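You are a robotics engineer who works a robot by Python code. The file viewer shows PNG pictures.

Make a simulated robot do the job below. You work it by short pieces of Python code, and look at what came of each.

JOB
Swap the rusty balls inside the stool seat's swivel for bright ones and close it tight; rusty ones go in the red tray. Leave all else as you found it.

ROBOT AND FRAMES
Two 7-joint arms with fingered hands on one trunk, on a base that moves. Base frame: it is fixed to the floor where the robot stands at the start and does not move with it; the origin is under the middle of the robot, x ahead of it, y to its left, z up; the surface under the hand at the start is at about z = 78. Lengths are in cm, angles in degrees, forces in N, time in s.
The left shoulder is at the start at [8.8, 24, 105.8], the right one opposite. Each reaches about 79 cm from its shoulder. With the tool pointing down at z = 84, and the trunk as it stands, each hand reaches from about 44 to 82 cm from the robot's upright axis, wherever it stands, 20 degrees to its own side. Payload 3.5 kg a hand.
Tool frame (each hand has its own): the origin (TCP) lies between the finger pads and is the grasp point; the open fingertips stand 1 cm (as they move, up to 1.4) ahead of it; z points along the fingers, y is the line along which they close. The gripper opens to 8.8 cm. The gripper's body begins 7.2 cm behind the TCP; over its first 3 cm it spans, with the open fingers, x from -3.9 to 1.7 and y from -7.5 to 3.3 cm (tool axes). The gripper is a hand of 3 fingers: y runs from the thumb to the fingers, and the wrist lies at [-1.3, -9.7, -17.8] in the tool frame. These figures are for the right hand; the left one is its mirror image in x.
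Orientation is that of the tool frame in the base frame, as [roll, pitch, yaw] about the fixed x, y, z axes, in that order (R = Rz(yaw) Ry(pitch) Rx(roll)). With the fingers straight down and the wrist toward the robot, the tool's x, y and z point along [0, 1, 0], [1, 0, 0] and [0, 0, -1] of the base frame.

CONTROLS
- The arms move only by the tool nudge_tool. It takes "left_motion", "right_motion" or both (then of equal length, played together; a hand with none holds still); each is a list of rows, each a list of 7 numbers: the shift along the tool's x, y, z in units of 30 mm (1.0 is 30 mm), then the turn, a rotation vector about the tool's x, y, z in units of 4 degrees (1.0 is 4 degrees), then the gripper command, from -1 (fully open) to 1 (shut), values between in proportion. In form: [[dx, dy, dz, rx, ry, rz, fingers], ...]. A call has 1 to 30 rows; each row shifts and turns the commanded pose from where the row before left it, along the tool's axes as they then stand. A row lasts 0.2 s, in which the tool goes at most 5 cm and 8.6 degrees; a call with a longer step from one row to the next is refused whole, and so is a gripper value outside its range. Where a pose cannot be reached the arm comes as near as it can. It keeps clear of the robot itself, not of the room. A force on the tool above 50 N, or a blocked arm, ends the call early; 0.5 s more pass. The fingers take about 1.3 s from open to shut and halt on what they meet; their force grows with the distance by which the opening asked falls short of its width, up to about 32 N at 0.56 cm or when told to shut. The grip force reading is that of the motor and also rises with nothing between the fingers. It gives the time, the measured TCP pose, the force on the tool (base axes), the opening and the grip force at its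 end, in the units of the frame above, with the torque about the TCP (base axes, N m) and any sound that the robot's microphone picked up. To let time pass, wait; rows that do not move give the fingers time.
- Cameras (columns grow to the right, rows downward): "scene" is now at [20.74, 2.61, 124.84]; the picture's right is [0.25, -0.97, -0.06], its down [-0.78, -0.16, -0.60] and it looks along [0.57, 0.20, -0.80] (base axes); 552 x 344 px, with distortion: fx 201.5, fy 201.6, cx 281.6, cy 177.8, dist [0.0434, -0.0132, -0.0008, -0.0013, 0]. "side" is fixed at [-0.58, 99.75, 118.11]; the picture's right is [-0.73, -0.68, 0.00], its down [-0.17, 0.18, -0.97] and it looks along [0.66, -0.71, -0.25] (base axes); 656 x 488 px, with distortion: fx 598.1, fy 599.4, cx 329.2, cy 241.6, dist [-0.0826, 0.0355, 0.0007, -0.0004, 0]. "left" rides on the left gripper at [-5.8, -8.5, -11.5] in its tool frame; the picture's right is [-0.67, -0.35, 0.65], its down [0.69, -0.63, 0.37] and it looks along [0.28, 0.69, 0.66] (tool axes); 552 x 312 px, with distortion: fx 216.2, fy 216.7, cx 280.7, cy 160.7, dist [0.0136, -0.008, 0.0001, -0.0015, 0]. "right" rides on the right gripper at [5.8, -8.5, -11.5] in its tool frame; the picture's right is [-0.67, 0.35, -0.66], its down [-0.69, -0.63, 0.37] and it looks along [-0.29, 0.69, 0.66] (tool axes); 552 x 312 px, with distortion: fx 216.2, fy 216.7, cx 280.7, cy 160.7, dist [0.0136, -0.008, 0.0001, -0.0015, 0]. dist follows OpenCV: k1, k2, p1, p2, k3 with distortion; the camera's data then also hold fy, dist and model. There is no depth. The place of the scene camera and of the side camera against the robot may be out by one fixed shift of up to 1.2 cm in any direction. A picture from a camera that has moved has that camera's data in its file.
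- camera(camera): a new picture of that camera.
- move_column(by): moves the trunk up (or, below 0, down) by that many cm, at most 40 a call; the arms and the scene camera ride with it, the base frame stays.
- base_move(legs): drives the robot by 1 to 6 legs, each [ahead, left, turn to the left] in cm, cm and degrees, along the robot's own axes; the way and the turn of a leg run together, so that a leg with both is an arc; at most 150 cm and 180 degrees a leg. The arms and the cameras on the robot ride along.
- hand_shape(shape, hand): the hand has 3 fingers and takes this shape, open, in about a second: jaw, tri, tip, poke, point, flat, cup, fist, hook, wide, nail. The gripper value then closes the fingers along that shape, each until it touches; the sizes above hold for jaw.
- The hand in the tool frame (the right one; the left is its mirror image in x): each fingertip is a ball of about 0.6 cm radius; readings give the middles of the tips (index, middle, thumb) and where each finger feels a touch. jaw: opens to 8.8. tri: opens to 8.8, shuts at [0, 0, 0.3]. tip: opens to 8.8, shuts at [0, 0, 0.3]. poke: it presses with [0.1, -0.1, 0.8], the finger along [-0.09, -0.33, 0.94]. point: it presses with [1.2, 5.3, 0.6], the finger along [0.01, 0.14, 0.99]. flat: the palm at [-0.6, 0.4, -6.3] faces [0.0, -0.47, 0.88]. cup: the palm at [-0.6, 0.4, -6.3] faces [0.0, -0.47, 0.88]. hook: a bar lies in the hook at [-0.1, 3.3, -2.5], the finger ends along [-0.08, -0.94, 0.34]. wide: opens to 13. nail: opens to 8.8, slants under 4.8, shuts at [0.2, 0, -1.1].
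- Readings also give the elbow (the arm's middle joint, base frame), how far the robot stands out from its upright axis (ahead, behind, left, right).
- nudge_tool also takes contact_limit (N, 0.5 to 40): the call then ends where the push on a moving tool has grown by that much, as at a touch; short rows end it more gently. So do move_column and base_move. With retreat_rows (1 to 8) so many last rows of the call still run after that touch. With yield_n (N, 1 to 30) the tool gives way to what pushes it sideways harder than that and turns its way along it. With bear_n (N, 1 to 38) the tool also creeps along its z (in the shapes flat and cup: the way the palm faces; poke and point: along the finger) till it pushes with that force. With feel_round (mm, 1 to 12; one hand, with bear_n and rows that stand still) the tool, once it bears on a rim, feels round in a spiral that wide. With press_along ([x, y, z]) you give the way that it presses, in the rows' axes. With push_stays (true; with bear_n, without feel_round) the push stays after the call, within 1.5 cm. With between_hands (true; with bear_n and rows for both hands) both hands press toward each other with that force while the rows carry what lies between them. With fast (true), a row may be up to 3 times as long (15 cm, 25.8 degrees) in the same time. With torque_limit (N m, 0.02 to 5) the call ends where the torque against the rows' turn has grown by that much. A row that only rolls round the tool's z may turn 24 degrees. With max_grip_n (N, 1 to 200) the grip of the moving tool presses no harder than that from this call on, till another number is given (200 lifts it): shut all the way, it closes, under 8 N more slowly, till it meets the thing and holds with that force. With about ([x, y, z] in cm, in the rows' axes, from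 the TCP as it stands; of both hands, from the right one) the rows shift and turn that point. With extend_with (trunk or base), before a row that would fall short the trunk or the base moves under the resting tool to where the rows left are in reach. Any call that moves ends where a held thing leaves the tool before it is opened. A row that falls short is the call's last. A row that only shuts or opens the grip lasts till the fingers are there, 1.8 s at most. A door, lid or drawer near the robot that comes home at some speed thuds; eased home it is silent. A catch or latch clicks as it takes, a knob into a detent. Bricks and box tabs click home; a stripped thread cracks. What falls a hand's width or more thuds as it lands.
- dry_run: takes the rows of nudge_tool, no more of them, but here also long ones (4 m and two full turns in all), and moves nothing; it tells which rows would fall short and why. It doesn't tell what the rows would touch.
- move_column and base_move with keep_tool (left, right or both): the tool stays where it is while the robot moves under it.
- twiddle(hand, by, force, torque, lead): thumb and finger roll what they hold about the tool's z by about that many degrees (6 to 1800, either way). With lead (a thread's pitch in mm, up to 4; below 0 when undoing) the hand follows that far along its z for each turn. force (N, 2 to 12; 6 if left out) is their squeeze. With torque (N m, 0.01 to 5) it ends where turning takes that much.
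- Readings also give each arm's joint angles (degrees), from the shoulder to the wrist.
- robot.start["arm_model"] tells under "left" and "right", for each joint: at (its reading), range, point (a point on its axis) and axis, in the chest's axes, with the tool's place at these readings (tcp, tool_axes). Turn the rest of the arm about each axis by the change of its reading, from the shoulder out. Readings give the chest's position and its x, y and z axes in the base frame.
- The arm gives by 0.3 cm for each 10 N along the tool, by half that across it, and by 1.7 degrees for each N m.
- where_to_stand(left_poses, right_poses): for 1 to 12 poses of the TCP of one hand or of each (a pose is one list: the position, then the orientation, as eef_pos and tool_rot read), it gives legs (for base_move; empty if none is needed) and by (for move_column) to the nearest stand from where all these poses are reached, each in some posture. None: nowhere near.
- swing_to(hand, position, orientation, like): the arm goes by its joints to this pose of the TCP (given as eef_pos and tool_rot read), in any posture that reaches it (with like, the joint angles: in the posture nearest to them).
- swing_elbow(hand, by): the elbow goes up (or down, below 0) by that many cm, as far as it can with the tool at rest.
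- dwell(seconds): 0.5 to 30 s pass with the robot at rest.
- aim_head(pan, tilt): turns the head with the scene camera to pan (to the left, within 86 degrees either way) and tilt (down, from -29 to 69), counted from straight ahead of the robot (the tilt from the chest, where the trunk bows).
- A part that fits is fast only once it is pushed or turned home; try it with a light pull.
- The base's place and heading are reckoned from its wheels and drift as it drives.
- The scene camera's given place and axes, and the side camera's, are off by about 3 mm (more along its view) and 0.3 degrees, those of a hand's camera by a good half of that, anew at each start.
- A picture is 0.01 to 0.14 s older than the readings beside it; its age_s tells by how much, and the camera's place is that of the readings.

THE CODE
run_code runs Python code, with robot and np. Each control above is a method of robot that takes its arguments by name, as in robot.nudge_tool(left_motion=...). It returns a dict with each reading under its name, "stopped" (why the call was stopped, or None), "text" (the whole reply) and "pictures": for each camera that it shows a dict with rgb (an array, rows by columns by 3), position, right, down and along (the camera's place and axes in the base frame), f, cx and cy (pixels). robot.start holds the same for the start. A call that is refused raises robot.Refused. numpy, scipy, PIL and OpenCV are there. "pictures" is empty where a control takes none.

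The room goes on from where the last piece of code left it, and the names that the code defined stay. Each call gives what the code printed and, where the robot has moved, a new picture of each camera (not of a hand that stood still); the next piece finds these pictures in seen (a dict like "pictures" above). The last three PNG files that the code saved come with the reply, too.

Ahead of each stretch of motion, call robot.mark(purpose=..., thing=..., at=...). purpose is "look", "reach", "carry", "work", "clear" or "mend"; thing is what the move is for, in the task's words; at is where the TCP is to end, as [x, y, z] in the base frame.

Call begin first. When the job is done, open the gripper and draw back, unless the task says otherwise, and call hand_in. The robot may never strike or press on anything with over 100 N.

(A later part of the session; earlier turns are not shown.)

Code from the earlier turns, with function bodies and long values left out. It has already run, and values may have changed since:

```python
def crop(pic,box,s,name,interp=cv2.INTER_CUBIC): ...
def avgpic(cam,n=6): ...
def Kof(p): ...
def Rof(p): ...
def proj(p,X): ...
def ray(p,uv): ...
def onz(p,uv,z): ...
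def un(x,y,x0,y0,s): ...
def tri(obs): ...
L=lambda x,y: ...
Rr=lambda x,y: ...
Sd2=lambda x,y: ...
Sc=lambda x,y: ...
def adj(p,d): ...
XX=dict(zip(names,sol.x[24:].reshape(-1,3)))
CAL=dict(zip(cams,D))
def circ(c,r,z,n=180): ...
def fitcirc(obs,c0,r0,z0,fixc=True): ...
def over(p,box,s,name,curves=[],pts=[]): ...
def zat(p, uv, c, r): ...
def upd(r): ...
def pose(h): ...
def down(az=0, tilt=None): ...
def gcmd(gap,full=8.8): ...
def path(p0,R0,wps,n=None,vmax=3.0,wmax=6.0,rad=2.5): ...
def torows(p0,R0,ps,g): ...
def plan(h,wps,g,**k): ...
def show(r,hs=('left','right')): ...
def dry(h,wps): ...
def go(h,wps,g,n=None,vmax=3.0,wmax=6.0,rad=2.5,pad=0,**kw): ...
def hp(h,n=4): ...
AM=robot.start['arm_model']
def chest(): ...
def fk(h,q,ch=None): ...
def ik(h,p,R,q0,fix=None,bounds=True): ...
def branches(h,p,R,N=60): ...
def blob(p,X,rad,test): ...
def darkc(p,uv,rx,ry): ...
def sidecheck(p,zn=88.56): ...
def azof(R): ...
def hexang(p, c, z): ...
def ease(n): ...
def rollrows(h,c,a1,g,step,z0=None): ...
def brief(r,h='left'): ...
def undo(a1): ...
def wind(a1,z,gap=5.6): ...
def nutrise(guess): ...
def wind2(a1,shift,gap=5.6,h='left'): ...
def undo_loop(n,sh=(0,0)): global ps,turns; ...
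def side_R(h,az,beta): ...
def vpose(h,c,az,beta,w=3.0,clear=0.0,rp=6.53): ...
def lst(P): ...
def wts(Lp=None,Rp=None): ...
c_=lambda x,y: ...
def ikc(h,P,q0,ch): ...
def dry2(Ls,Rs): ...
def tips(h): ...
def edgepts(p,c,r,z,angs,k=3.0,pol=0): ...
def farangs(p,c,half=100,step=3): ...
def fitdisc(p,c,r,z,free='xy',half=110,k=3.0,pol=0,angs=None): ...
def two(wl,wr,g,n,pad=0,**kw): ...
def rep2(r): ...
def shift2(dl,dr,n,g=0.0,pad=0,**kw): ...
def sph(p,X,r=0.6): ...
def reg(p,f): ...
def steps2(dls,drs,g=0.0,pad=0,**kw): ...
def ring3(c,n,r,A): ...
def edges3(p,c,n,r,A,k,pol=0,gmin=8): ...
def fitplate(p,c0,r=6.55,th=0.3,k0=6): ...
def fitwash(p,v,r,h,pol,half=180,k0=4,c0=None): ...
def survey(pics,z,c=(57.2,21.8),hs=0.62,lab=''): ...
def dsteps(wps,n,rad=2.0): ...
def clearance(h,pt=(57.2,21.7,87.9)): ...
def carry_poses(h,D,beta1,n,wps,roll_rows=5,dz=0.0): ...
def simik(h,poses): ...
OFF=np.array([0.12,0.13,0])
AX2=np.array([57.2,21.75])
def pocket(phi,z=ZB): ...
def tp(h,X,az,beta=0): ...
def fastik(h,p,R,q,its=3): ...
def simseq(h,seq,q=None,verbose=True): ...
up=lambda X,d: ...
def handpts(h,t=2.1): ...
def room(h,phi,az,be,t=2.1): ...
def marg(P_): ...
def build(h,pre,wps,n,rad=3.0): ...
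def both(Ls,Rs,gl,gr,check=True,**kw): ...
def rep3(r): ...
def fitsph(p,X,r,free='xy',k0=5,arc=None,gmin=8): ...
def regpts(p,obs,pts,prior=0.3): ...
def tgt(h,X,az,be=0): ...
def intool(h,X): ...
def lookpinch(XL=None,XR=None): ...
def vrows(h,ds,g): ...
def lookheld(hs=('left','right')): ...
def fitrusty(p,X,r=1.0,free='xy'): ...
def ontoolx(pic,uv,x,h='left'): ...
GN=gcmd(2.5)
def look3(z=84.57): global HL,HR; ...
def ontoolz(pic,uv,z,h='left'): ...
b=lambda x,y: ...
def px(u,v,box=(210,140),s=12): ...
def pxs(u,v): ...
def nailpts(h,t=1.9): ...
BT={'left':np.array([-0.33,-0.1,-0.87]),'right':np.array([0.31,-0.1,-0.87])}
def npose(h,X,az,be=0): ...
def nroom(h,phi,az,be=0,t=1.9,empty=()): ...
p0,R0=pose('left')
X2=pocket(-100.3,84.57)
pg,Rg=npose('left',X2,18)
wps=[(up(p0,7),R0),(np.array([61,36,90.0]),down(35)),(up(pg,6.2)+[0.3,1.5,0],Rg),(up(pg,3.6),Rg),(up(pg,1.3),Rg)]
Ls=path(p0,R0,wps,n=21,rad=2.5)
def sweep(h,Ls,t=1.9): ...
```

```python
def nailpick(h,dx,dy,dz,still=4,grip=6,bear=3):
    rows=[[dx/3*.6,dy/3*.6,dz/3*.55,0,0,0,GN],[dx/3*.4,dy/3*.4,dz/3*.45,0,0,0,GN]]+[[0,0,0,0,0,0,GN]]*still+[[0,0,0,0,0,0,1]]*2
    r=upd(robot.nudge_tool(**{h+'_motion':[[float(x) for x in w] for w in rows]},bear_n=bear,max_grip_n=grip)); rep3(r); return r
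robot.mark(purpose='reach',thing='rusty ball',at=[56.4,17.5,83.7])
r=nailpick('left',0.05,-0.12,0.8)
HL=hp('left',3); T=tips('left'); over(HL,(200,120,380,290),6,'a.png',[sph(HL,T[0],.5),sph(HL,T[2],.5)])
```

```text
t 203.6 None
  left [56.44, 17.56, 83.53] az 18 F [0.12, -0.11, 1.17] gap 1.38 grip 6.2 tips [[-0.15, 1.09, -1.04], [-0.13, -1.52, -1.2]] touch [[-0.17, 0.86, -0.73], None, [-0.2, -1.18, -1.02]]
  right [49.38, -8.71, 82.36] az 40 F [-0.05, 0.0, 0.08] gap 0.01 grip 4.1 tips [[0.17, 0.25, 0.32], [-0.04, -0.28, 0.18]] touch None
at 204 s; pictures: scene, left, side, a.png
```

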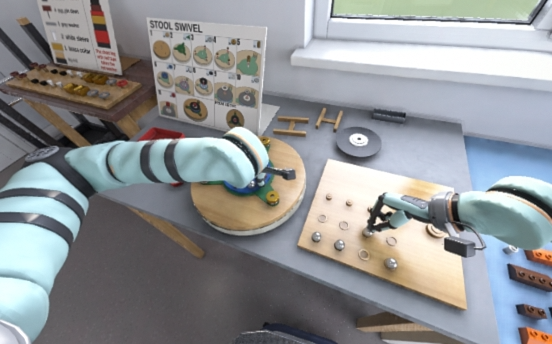

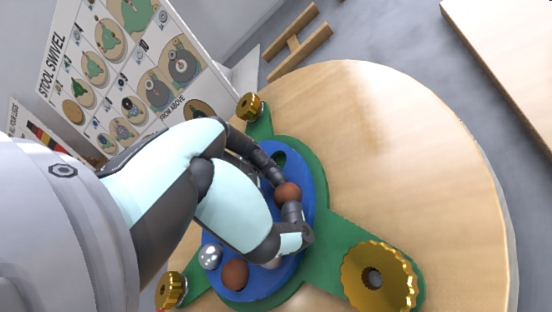

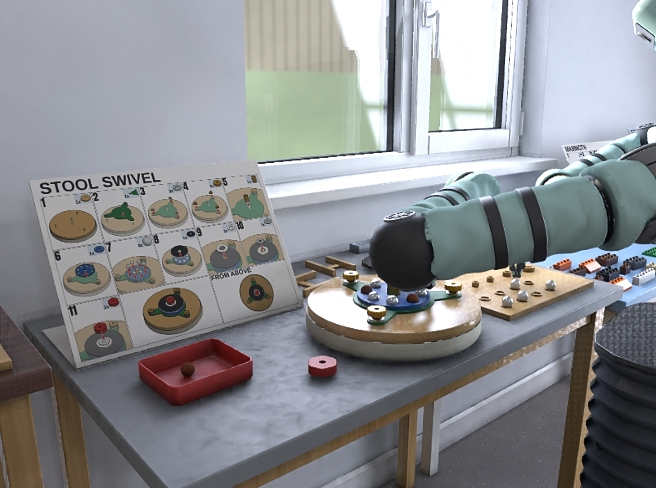

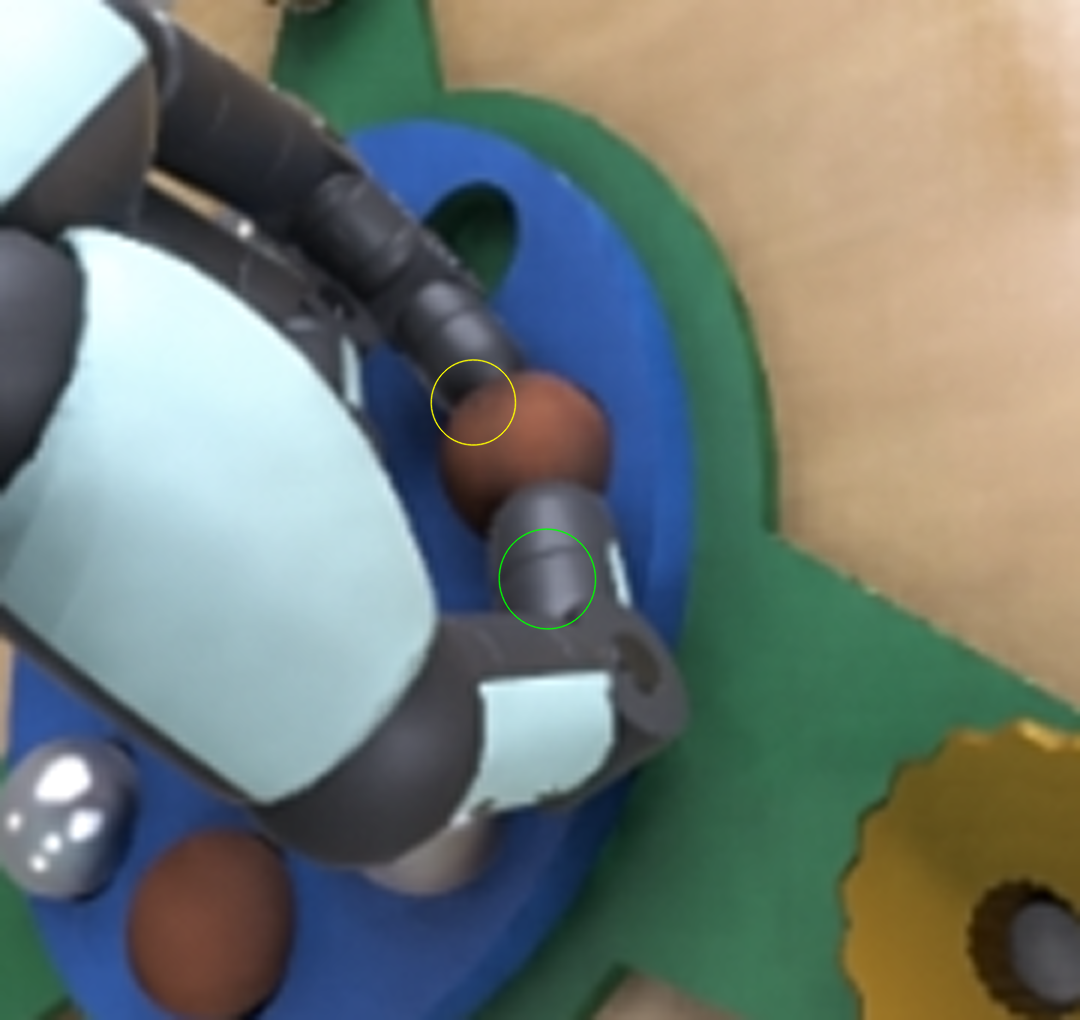

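```python
Sd=adj(avgpic('side',4),CAL['side'])
v,m=fitrusty(Sd,onz(Sd,np.array([187.7,369.3]),79.27),0.97); print(v,m)
INTRAY=[v[:3]+OFF*0]
def trayroom(X,az,t=2.2):
    p,R=npose('left',X,az); H=nailpts('left',t); Y=p+R.apply(H[:,:3]); Y=np.vstack([Y,X]); rr=np.r_[H[:,3],0.97]
    dx=np.minimum(np.minimum(Y[:,0]-61.6,70.8-Y[:,0]),np.minimum(Y[:,1]-49.8,62-Y[:,1]))
    w=np.min(np.hypot(np.abs(dx),np.clip(Y[:,2]-80.8,0,None))*np.where((dx<0)&(Y[:,2]<80.8),-1,1)-rr)
    b=min(np.min(np.linalg.norm(Y-B,axis=1)-.97-rr) for B in INTRAY)
    return round(w,2),round(b,2)
def bestdrop(azs,z=79.75):
    c=[(min(trayroom(np.array([x,y,z]),az)),x,y,az) for x in np.arange(63,70,.5) for y in np.arange(51.5,61,.5) for az in azs]
    c.sort(reverse=True); return c[:6]
print(bestdrop((20,30,40,50,60)))
```

```text
[67.245 56.475 79.27   0.97 ] 0.11
[(np.float64(0.47), np.float64(65.0), np.float64(57.5), 60), (np.float64(0.42), np.float64(65.0), np.float64(57.0), 60), (np.float64(0.4), np.float64(65.0), np.float64(56.0), 60), (np.float64(0.39), np.float64(65.5), np.float64(58.0), 50), (np.float64(0.36), np.float64(65.0), np.float64(56.5), 60), (np.float64(0.35), np.float64(66.5), np.float64(53.5), 40)]
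at 204 s; pictures: none, as the robot has not moved
```

```python
XD=np.array([66.8,53.6,80.2]); print(trayroom(XD,38))
pd,Rd=npose('left',XD,38)
p0,R0=pose('left')
Ls=build('left',[[0,0,.5],[0,0,.8]],[(up(p0,5.8),R0),(np.array([65.3,47,88.3]),down(33)),(up(pd,4.2),Rd),(pd,Rd)],18,rad=2.5)
print(sweep('left',[(p0,R0)]+Ls,1.35))
robot.mark(purpose='carry',thing='rusty ball',at=[float(x) for x in pd])
r=both(Ls+[Ls[-1]],[],[1]*len(Ls)+[gcmd(2.9)],None)
Sd=avgpic('side',3); over(Sd,(120,300,300,420),5,'a.png')
```

```text
(np.float64(0.47), np.float64(0.78))
[0.9, 1.3, 1.4, 1.9, 2.7, 1.8, 1.8, 2.2, 3.9, 5.3, 5.5, 6.0, 6.1, 7.0, 8.8, 9.0, 9.0, 9.0, 9.0, 9.0]
t 208.7 None
  left [66.67, 54.01, 79.35] az 38 F [0.2, -0.4, 0.3] gap 2.99 grip 0.1 tips [[-0.21, 2.06, -1.08], [-0.09, -2.17, -1.19]] touch None
  right [49.34, -8.54, 82.36] az 40 F [-0.7, -0.2, 0.3] gap 0.01 grip 3.8 tips [[0.17, 0.25, 0.32], [-0.04, -0.28, 0.18]] touch None
at 209 s; pictures: scene, left, side, a.png
```

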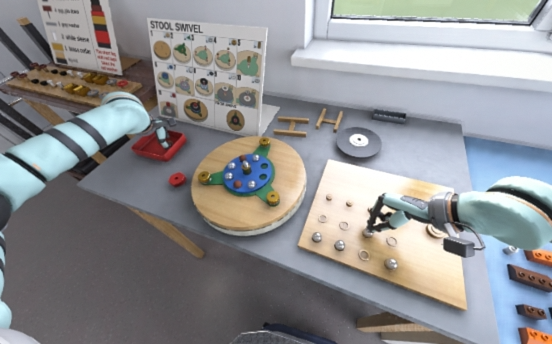

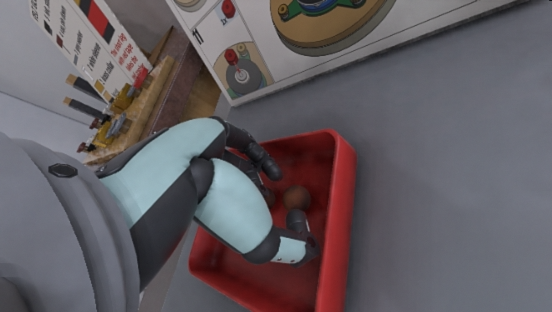

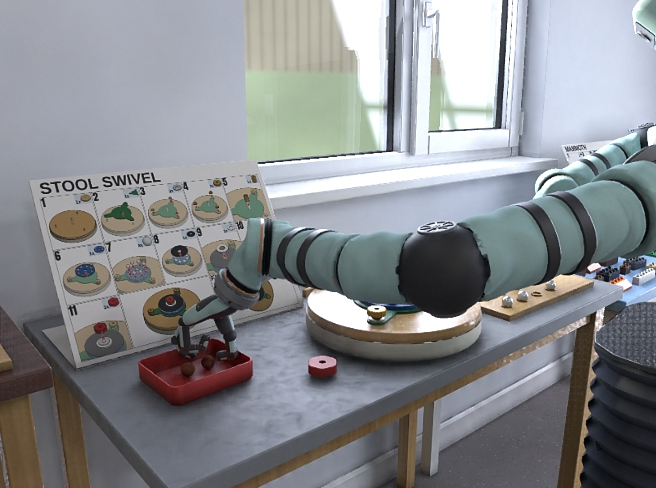

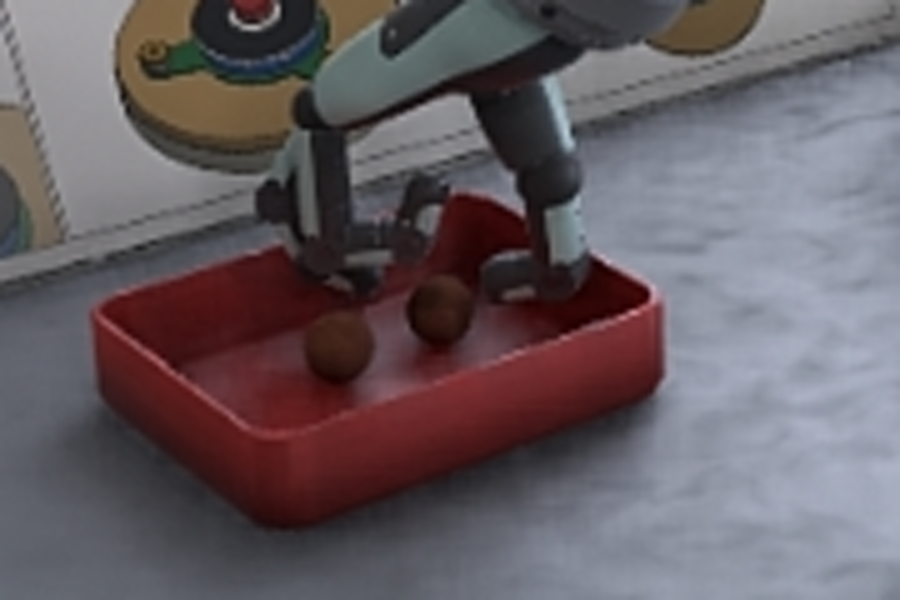

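```python
Sa=adj(avgpic('scene',6),CAL['scene'])
def cageover(ph0,name='a.png',sh=(0,0,0)):
    over(Sa,(210,140,290,205),12,name,[sph(Sa,pocket(ph0+45*k,84.57)+sh,0.97) for k in range(8)],[np.r_[AX2,87.9]+sh])
cageover(-55.5)
p0,R0=pose('left')
for az,be in((19,-7),(14,0),(-47,-5)):
    pg,Rg=npose('left',pocket(169.5,84.57),az,be)
    print(az,be,nroom('left',169.5,az,be))
    simseq('left',[('reach',[(up(p0,7),R0),(up(pg,6.2)+[1,2,0],Rg),(up(pg,1.3),Rg),(pg,Rg)])])
for az,be in((66,0),(3,0)):
    pg,Rg=npose('left',pocket(34.5,84.57),az,be)
    simseq('left',[('34.5',[(up(p0,7),R0),(up(pg,6.2)+[1,2,0],Rg),(up(pg,1.3),Rg),(pg,Rg)])])
print(AM['left']['range'])
```

```text
19 -7 [0.33 0.32 5.28]
  reach    [  64.   68.  -54.  136.   89. -130.  138.] margin 7 (j4) elbow [ 36.  47. 101.] low 101
14 0 [0.23 0.26 5.33]
  reach    [  56.   72.  -46.  138.   78. -113.  125.] margin 5 (j4) elbow [ 33.  49. 100.] low 100
-47 -5 [0.38 0.37 4.65]
  reach    [ 41.  80. -30. 129.  87. -65.  28.] margin 15 (j4) elbow [ 28.  52. 101.] low 101
  34.5     [  81.   58.  -68.  108.  112. -144.  186.] margin -14 (j7) elbow [ 42.  41. 104.] low 101
  34.5     [ 55.  69. -41. 119.  73. -93.  90.] margin 24 (j4) elbow [34. 48. 99.] low 99
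[[-66.0, 170.0], [-23.0, 147.0], [-147.0, 147.0], [2.0, 144.0], [-164.0, 164.0], [-164.0, 164.0], [-172.0, 172.0]]
at 209 s; pictures: a.png
```

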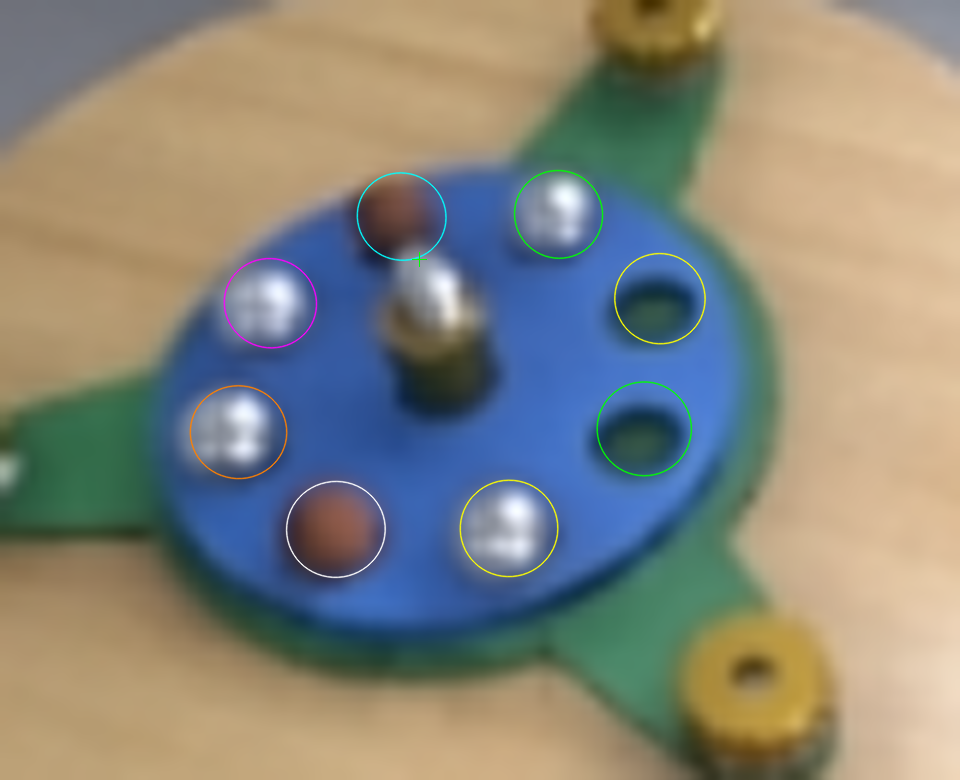

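```python
p0,R0=pose('left')
X3=pocket(169.8,84.57)
pg,Rg=npose('left',X3,-47,-5)
wps=[(up(p0,6.5),R0),(np.array([57.5,34,90.0]),side_R('left',-22,-3)),(up(pg,6.4)+[0.1,0.6,0],Rg),(up(pg,4.0),Rg),(up(pg,1.7),Rg)]
Ls=path(p0,R0,wps,n=22,rad=2.2)
print(sweep('left',Ls))
if min(sweep('left',Ls))>0.3:
    robot.mark(purpose='reach',thing='rusty ball',at=[float(x) for x in pg])
    r=both(Ls,[],[gcmd(2.9)]*4+[GN]*(len(Ls)-4),None)
    HL=hp('left',4); T=tips('left')
    v,m=fitrusty(HL,X3,0.97); print(v,m)
    p,R=pose('left'); print('ball in tool',R.inv().apply(v[:3]-p))
    over(HL,(200,120,380,290),6,'a.png',[sph(HL,v[:3],.97),sph(HL,T[0],.5),sph(HL,T[2],.5)])
```

```text
[9.0, 9.0, 9.0, 9.0, 9.0, 9.0, 9.0, 8.4, 7.6, 7.1, 6.8, 6.3, 5.7, 5.3, 5.2, 5.0, 3.4, 3.1, 2.3, 1.2, 1.0]
t 213.6 None
  left [53.14, 22.6, 85.39] az -47 F [0.4, -0.1, 0.9] gap 2.39 grip 0.0 tips [[-0.19, 1.95, -1.0], [-0.15, -1.88, -1.18]] touch None
  right [49.32, -8.58, 82.37] az 40 F [-0.3, 0.7, 0.0] gap 0.01 grip 4.2 tips [[0.17, 0.25, 0.32], [-0.04, -0.28, 0.18]] touch None
[52.641 22.616 84.57   0.97 ] 0.37
ball in tool [-0.426 -0.35   0.786]
at 214 s; pictures: scene, left, side, a.png
```

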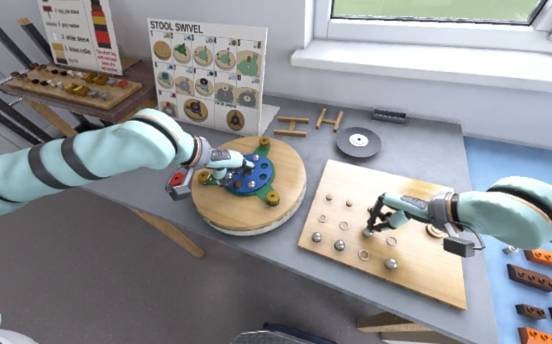

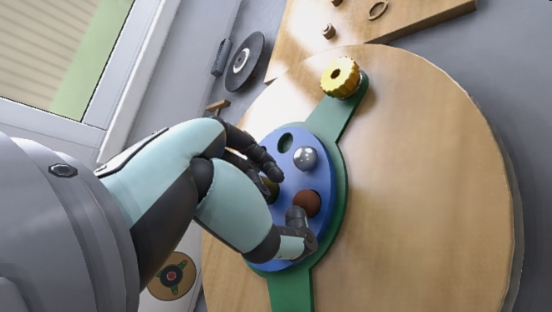

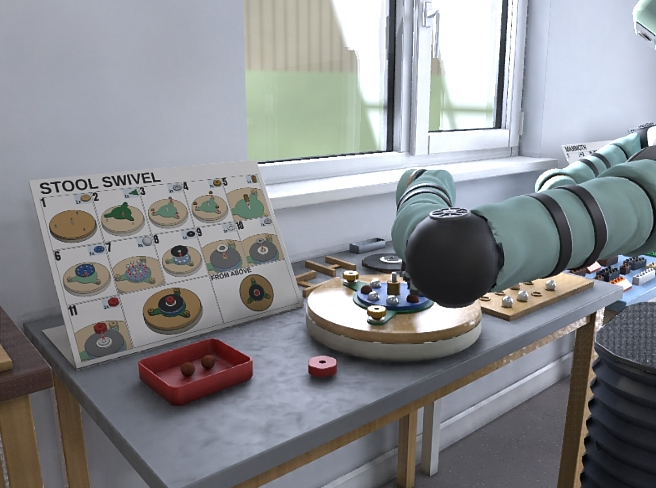

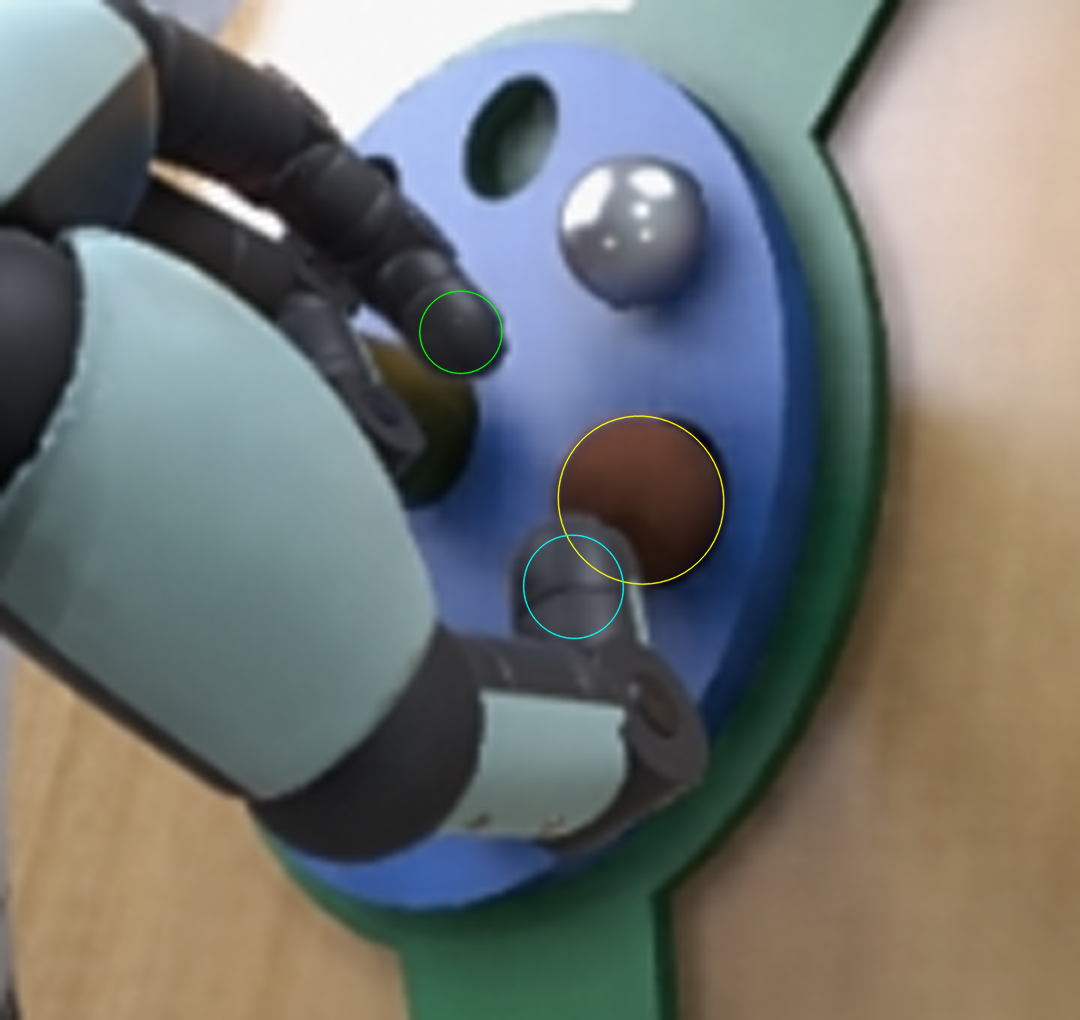

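```python
robot.mark(purpose='reach',thing='rusty ball',at=[52.95,22.7,83.65])
r=nailpick('left',-0.12,-0.2,1.05)
HL=hp('left',3); T=tips('left'); over(HL,(200,120,380,290),6,'a.png',[sph(HL,T[0],.5),sph(HL,T[2],.5)])
Sd=adj(avgpic('side',4),CAL['side'])
v,m=fitrusty(Sd,onz(Sd,np.array([207.8,361.5]),79.27),0.97); print(v,m); INTRAY=[INTRAY[0],v[:3]]
print(bestdrop((20,30,40,50,60),80.3))
```

```text
t 216.8 None
  left [53.14, 22.81, 83.72] az -47 F [0.29, 0.24, 1.58] gap 1.52 grip 5.8 tips [[-0.26, 1.17, -1.15], [-0.22, -1.52, -1.3]] touch [[-0.38, 0.93, -0.9], None, [-0.41, -1.12, -0.72]]
  right [49.31, -8.59, 82.37] az 40 F [0.12, 0.11, -0.02] gap 0.01 grip 3.6 tips [[0.17, 0.25, 0.32], [-0.04, -0.28, 0.18]] touch None
[67.102 53.036 79.27   0.97 ] 0.16
[(np.float64(0.69), np.float64(65.0), np.float64(57.5), 60), (np.float64(0.59), np.float64(65.5), np.float64(58.0), 50), (np.float64(0.59), np.float64(65.0), np.float64(57.0), 60), (np.float64(0.58), np.float64(65.0), np.float64(56.0), 60), (np.float64(0.57), np.float64(66.0), np.float64(58.5), 40), (np.float64(0.53), np.float64(65.0), np.float64(56.5), 60)]
at 219 s; pictures: scene, left, side, a.png
```

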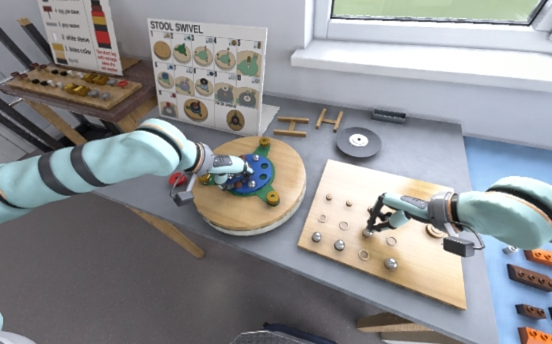

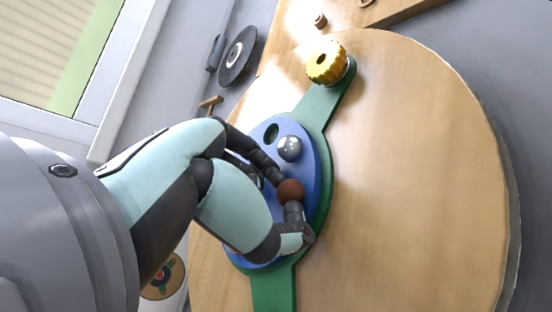

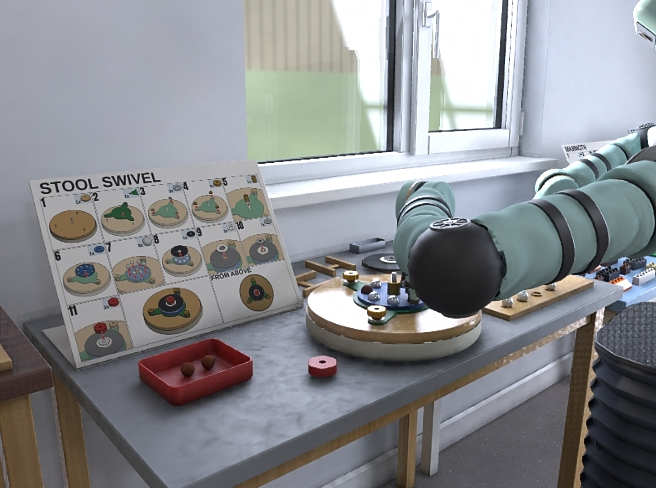

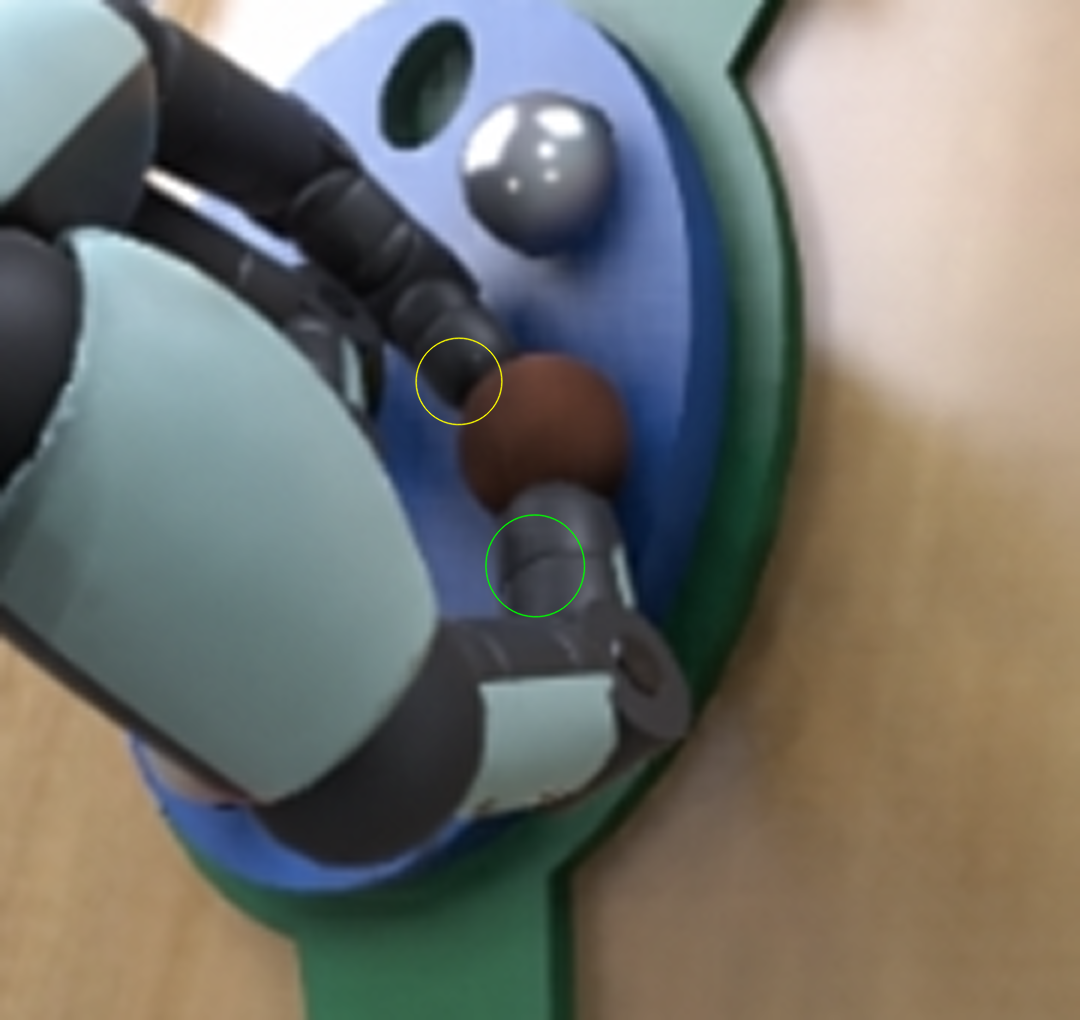

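```python
XD=np.array([64.8,55.8,80.3]); print(trayroom(XD,55))
pd,Rd=npose('left',XD,55)
p0,R0=pose('left')
Ls=build('left',[[0,0,.5],[0,0,.8]],[(up(p0,5.6),R0),(np.array([63,49,88.0]),down(42)),(up(pd,4.2),Rd),(pd,Rd)],22,rad=2.2)
print(sweep('left',[(p0,R0)]+Ls,1.35))
robot.mark(purpose='carry',thing='rusty ball',at=[float(x) for x in pd])
r=both(Ls+[Ls[-1]],[],[1]*len(Ls)+[gcmd(2.9)],None)
Sd=avgpic('side',3); over(Sd,(120,300,300,420),5,'a.png')
Sa=adj(avgpic('scene',5),CAL['scene']); cageover(-55.5,'b.png')
```

```text
(np.float64(0.28), np.float64(0.59))
[0.3, 0.3, 0.6, 1.0, 2.1, 2.4, 2.8, 4.2, 4.1, 4.0, 4.0, 4.2, 4.8, 5.9, 6.3, 6.9, 7.7, 8.8, 9.0, 9.0, 9.0, 9.0, 9.0, 9.0]
t 225.0 None
  left [64.5, 56.27, 79.07] az 55 F [-0.1, -0.3, 0.7] gap 2.91 grip 0.0 tips [[-0.1, 1.99, -1.12], [-0.01, -2.11, -1.21]] touch None
  right [49.33, -8.54, 82.36] az 40 F [-0.5, 0.7, 0.6] gap 0.01 grip 4.0 tips [[0.12, 0.16, 0.29], [-0.04, -0.28, 0.18]] touch None
at 225 s; pictures: scene, left, side, a.png, b.png
```

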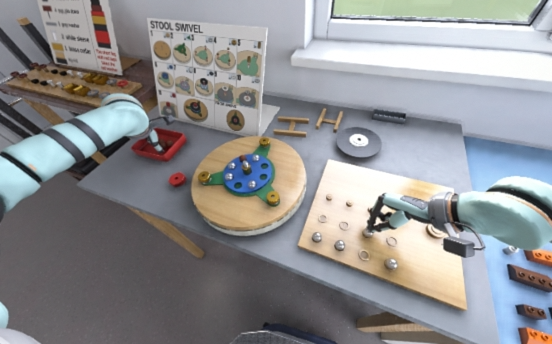

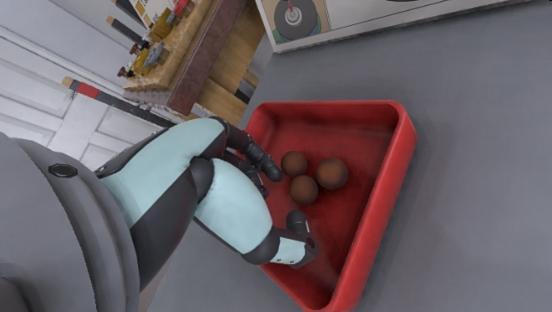

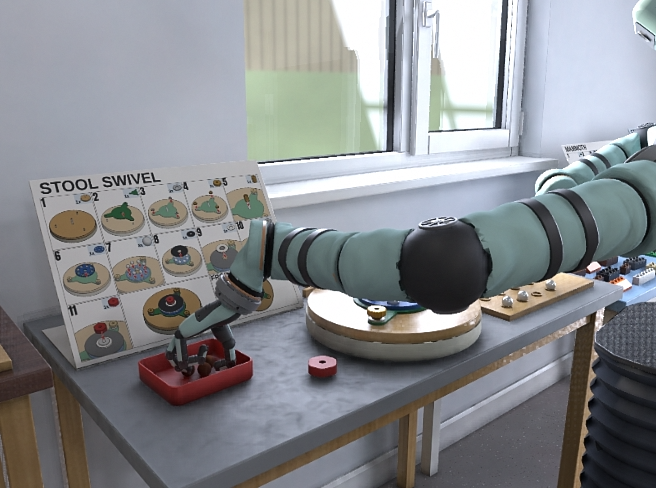

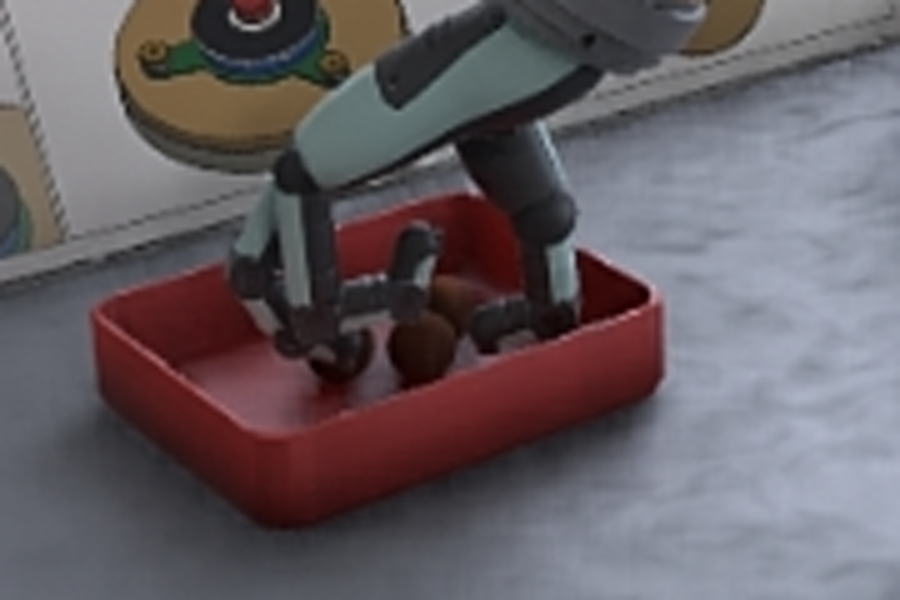

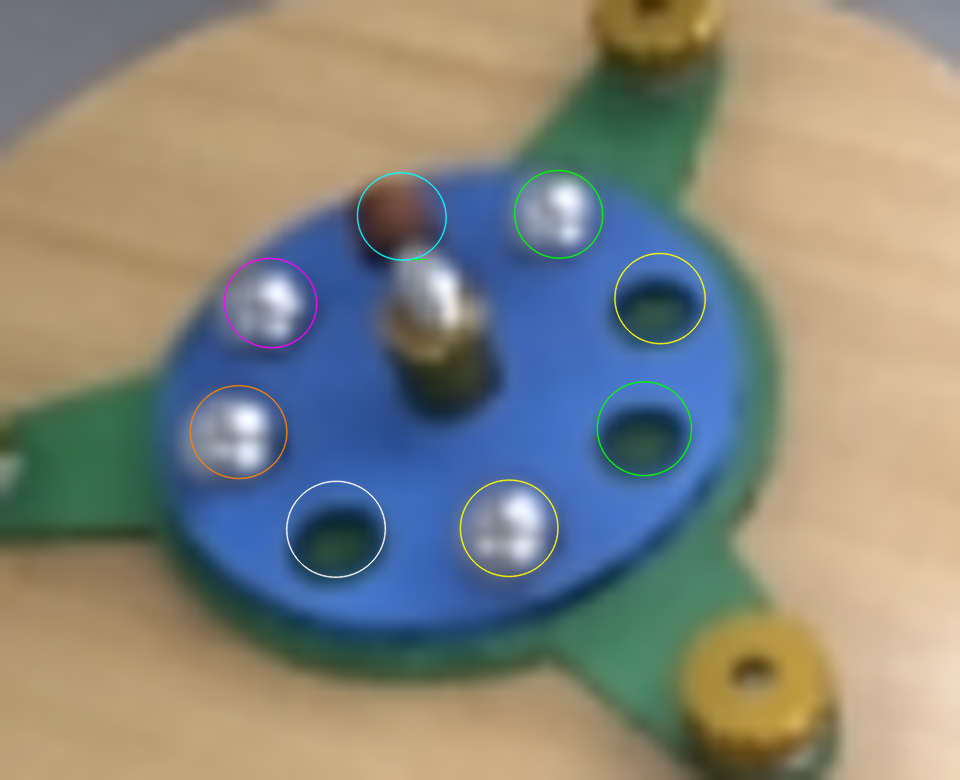

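```python
p0,R0=pose('left')
X4=pocket(35.2,84.57)
pg,Rg=npose('left',X4,4.5,0)
wps=[(up(p0,6.5),R0),(np.array([62.3,37,89.5]),down(22)),(up(pg,6.2)+[0.1,0.8,0],Rg),(up(pg,4.0),Rg),(up(pg,1.6),Rg)]
Ls=path(p0,R0,wps,n=19,rad=2.2)
sw=sweep('left',Ls); print(sw)
if min(sw)>0.3:
    robot.mark(purpose='reach',thing='rusty ball',at=[float(x) for x in pg])
    r=both(Ls,[],[gcmd(2.9)]*4+[GN]*(len(Ls)-4),None)
    HL=hp('left',4); T=tips('left')
    v,m=fitrusty(HL,X4,0.97); print(v,m)
    p,R=pose('left'); print('ball in tool',R.inv().apply(v[:3]-p))
    over(HL,(200,120,380,290),6,'a.png',[sph(HL,v[:3],.97),sph(HL,T[0],.5),sph(HL,T[2],.5)])
```

```text
[9.0, 9.0, 9.0, 9.0, 9.0, 9.0, 8.4, 7.2, 6.6, 6.5, 6.6, 6.1, 6.0, 5.6, 3.8, 1.9, 1.0, 0.7]
t 229.2 None
  left [61.08, 24.48, 85.39] az 5 F [0.7, -0.6, 0.2] gap 2.51 grip 0.0 tips [[-0.13, 1.85, -1.0], [-0.03, -1.86, -1.19]] touch None
  right [49.33, -8.59, 82.36] az 40 F [-0.4, -0.4, 0.6] gap 0.01 grip 3.9 tips [[0.12, 0.16, 0.29], [-0.04, -0.28, 0.18]] touch None
[60.917 24.3   84.57   0.97 ] 0.29
ball in tool [-0.167 -0.183  0.819]
at 229 s; pictures: scene, left, side, a.png
```

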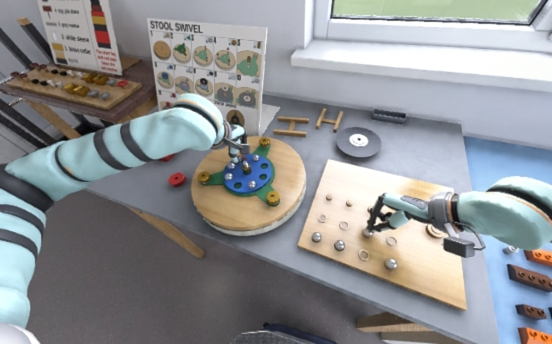

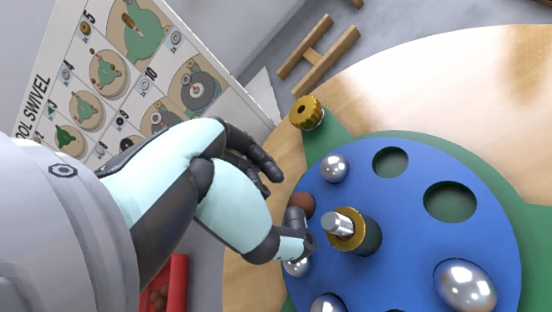

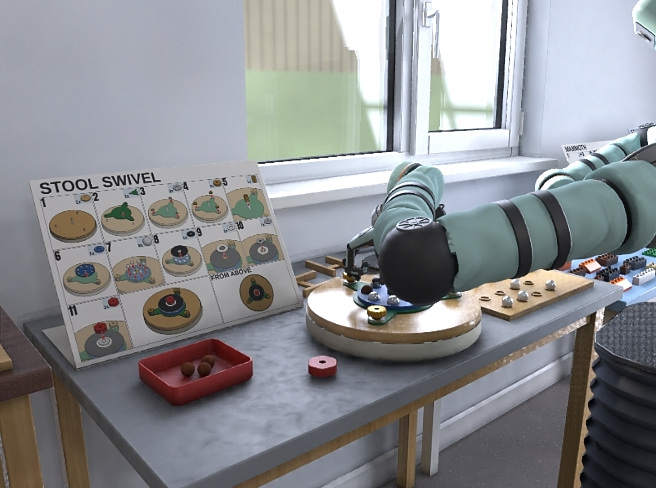

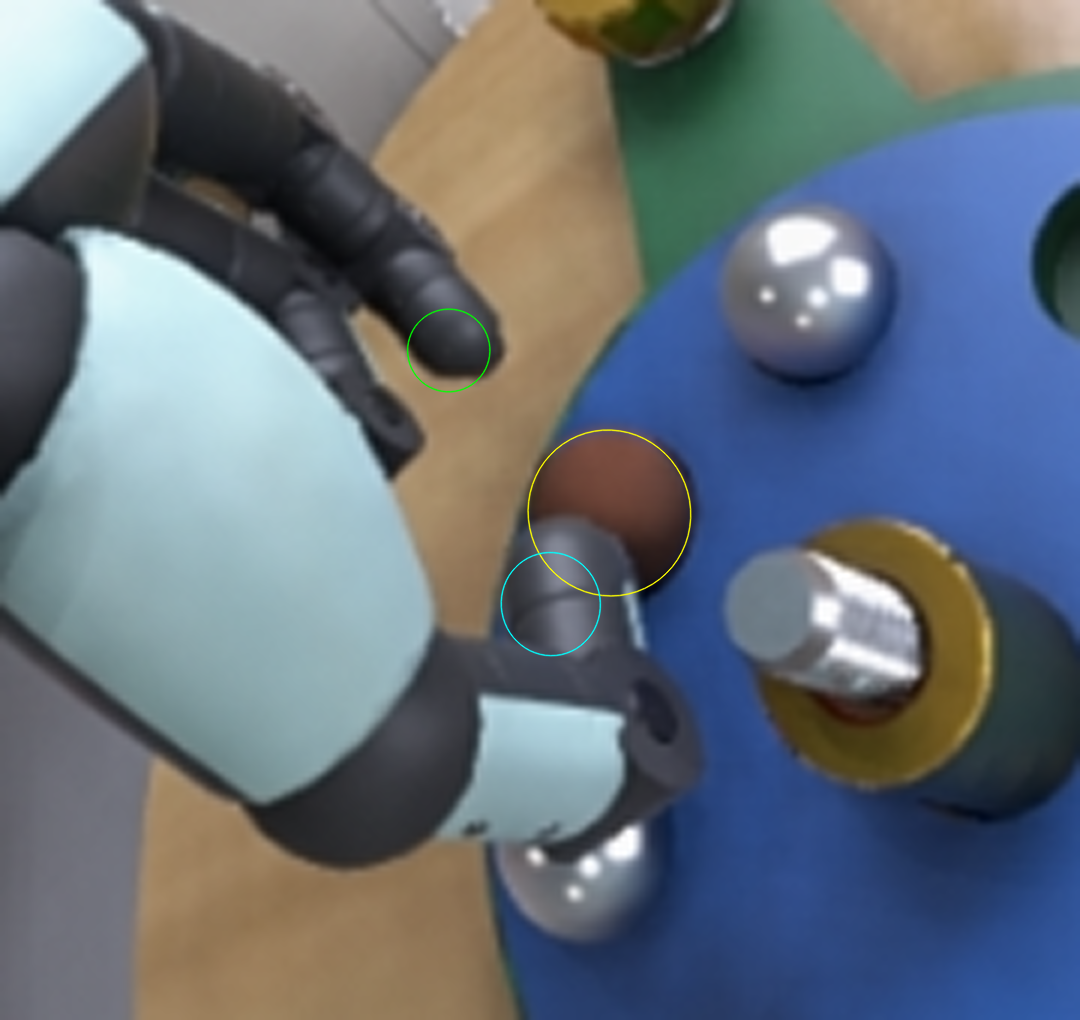

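```python
HL4=hp('left',6)
robot.mark(purpose='reach',thing='rusty ball',at=[61.05,24.6,83.7])
r=nailpick('left',0.11,-0.05,1.05)
HL=hp('left',3); T=tips('left'); over(HL,(200,120,380,290),6,'a.png',[sph(HL,T[0],.5),sph(HL,T[2],.5)])
```

```text
t 232.1 None
  left [61.09, 24.63, 83.68] az 5 F [0.03, 0.34, 1.59] gap 1.51 grip 5.6 tips [[-0.34, 1.22, -1.09], [-0.19, -1.41, -1.2]] touch [[-0.17, 0.93, -0.85], None, [-0.12, -1.19, -0.73]]
  right [49.41, -8.57, 82.49] az 40 F [0.04, -0.01, 0.0] gap 0.01 grip 3.9 tips [[0.12, 0.16, 0.29], [-0.04, -0.28, 0.18]] touch None
at 233 s; pictures: scene, left, side, a.png
```

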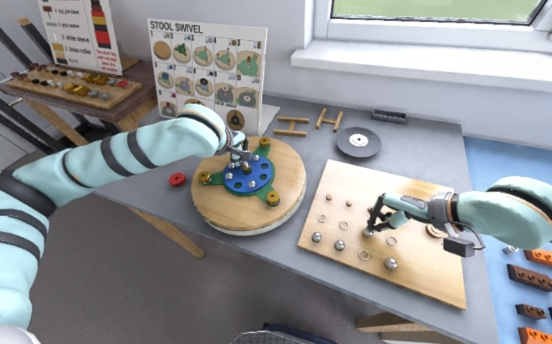

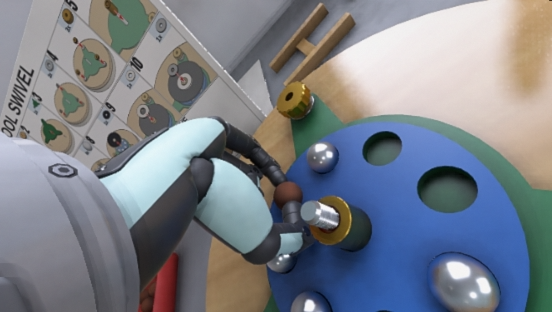

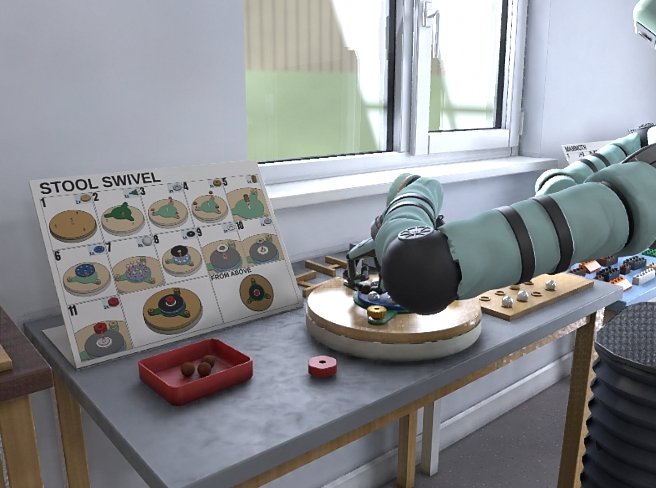

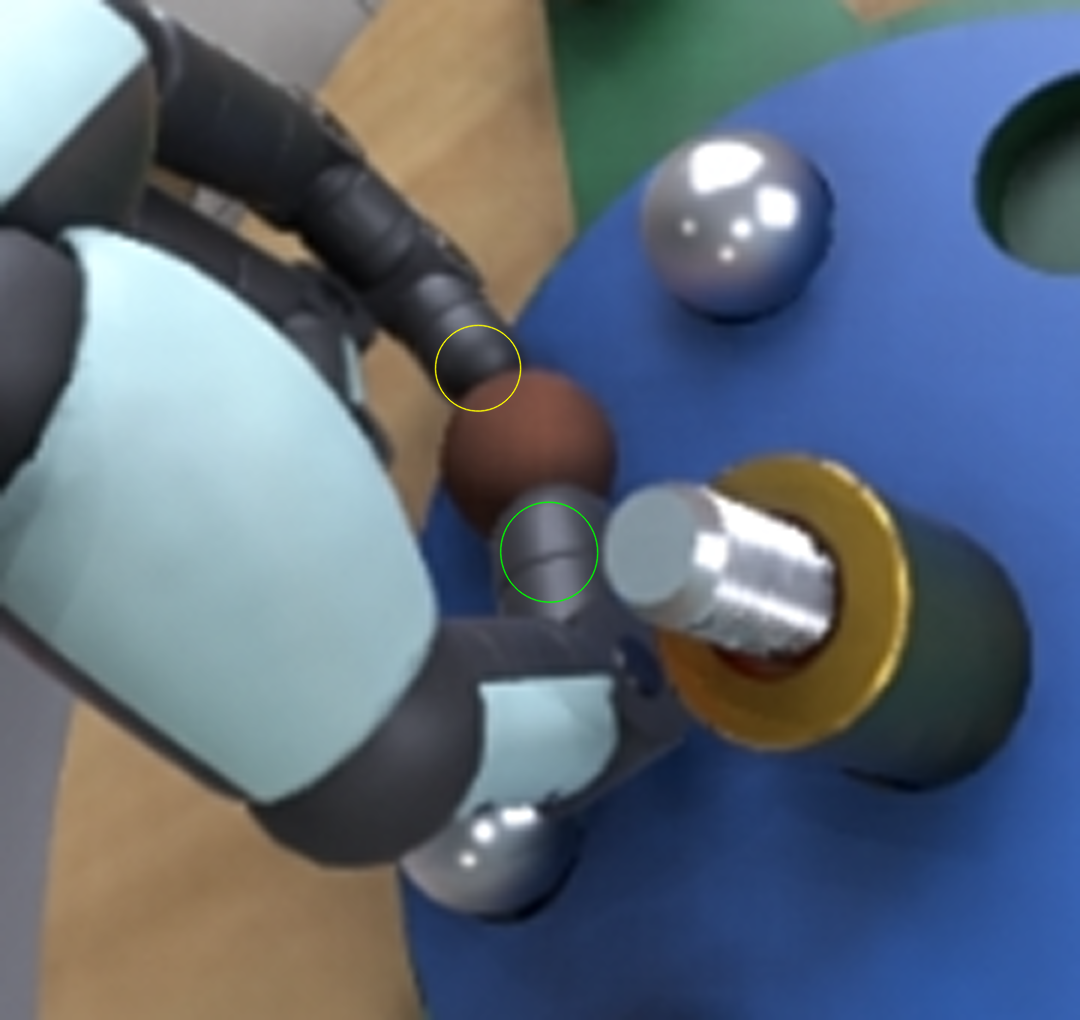

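```python
HL4b=HL; PL4=pose('left')
INTRAY=[np.array([67.2,56.5,79.27]),np.array([67.1,53.0,79.27]),np.array([65.1,55.3,79.27])]
XD=np.array([65.8,58.7,80.7]); print(trayroom(XD,40))
pd,Rd=npose('left',XD,40)
p0,R0=pose('left')
Ls=build('left',[[0,0,.5],[0,0,.8]],[(up(p0,5.6),R0),(np.array([65,52,88.0]),down(34)),(up(pd,4.0),Rd),(pd,Rd)],18,rad=2.2)
robot.mark(purpose='carry',thing='rusty ball',at=[float(x) for x in pd])
r=both(Ls+[Ls[-1]],[],[1]*len(Ls)+[gcmd(2.9)],None)
Sd=avgpic('side',3); over(Sd,(120,300,300,420),5,'a.png')
Sa=adj(avgpic('scene',5),CAL['scene']); cageover(-55.5,'b.png')
```

```text
(np.float64(0.5), np.float64(1.03))
t 238.3 None
  left [65.87, 59.06, 79.38] az 40 F [0.2, 0.6, 0.6] gap 2.79 grip 0.1 tips [[-0.12, 1.98, -1.02], [-0.15, -2.06, -1.06]] touch None
  right [49.35, -8.48, 82.48] az 40 F [-0.7, -0.5, 0.6] gap 0.01 grip 4.0 tips [[0.12, 0.16, 0.29], [-0.04, -0.28, 0.18]] touch None
at 238 s; pictures: scene, left, side, a.png, b.png
```

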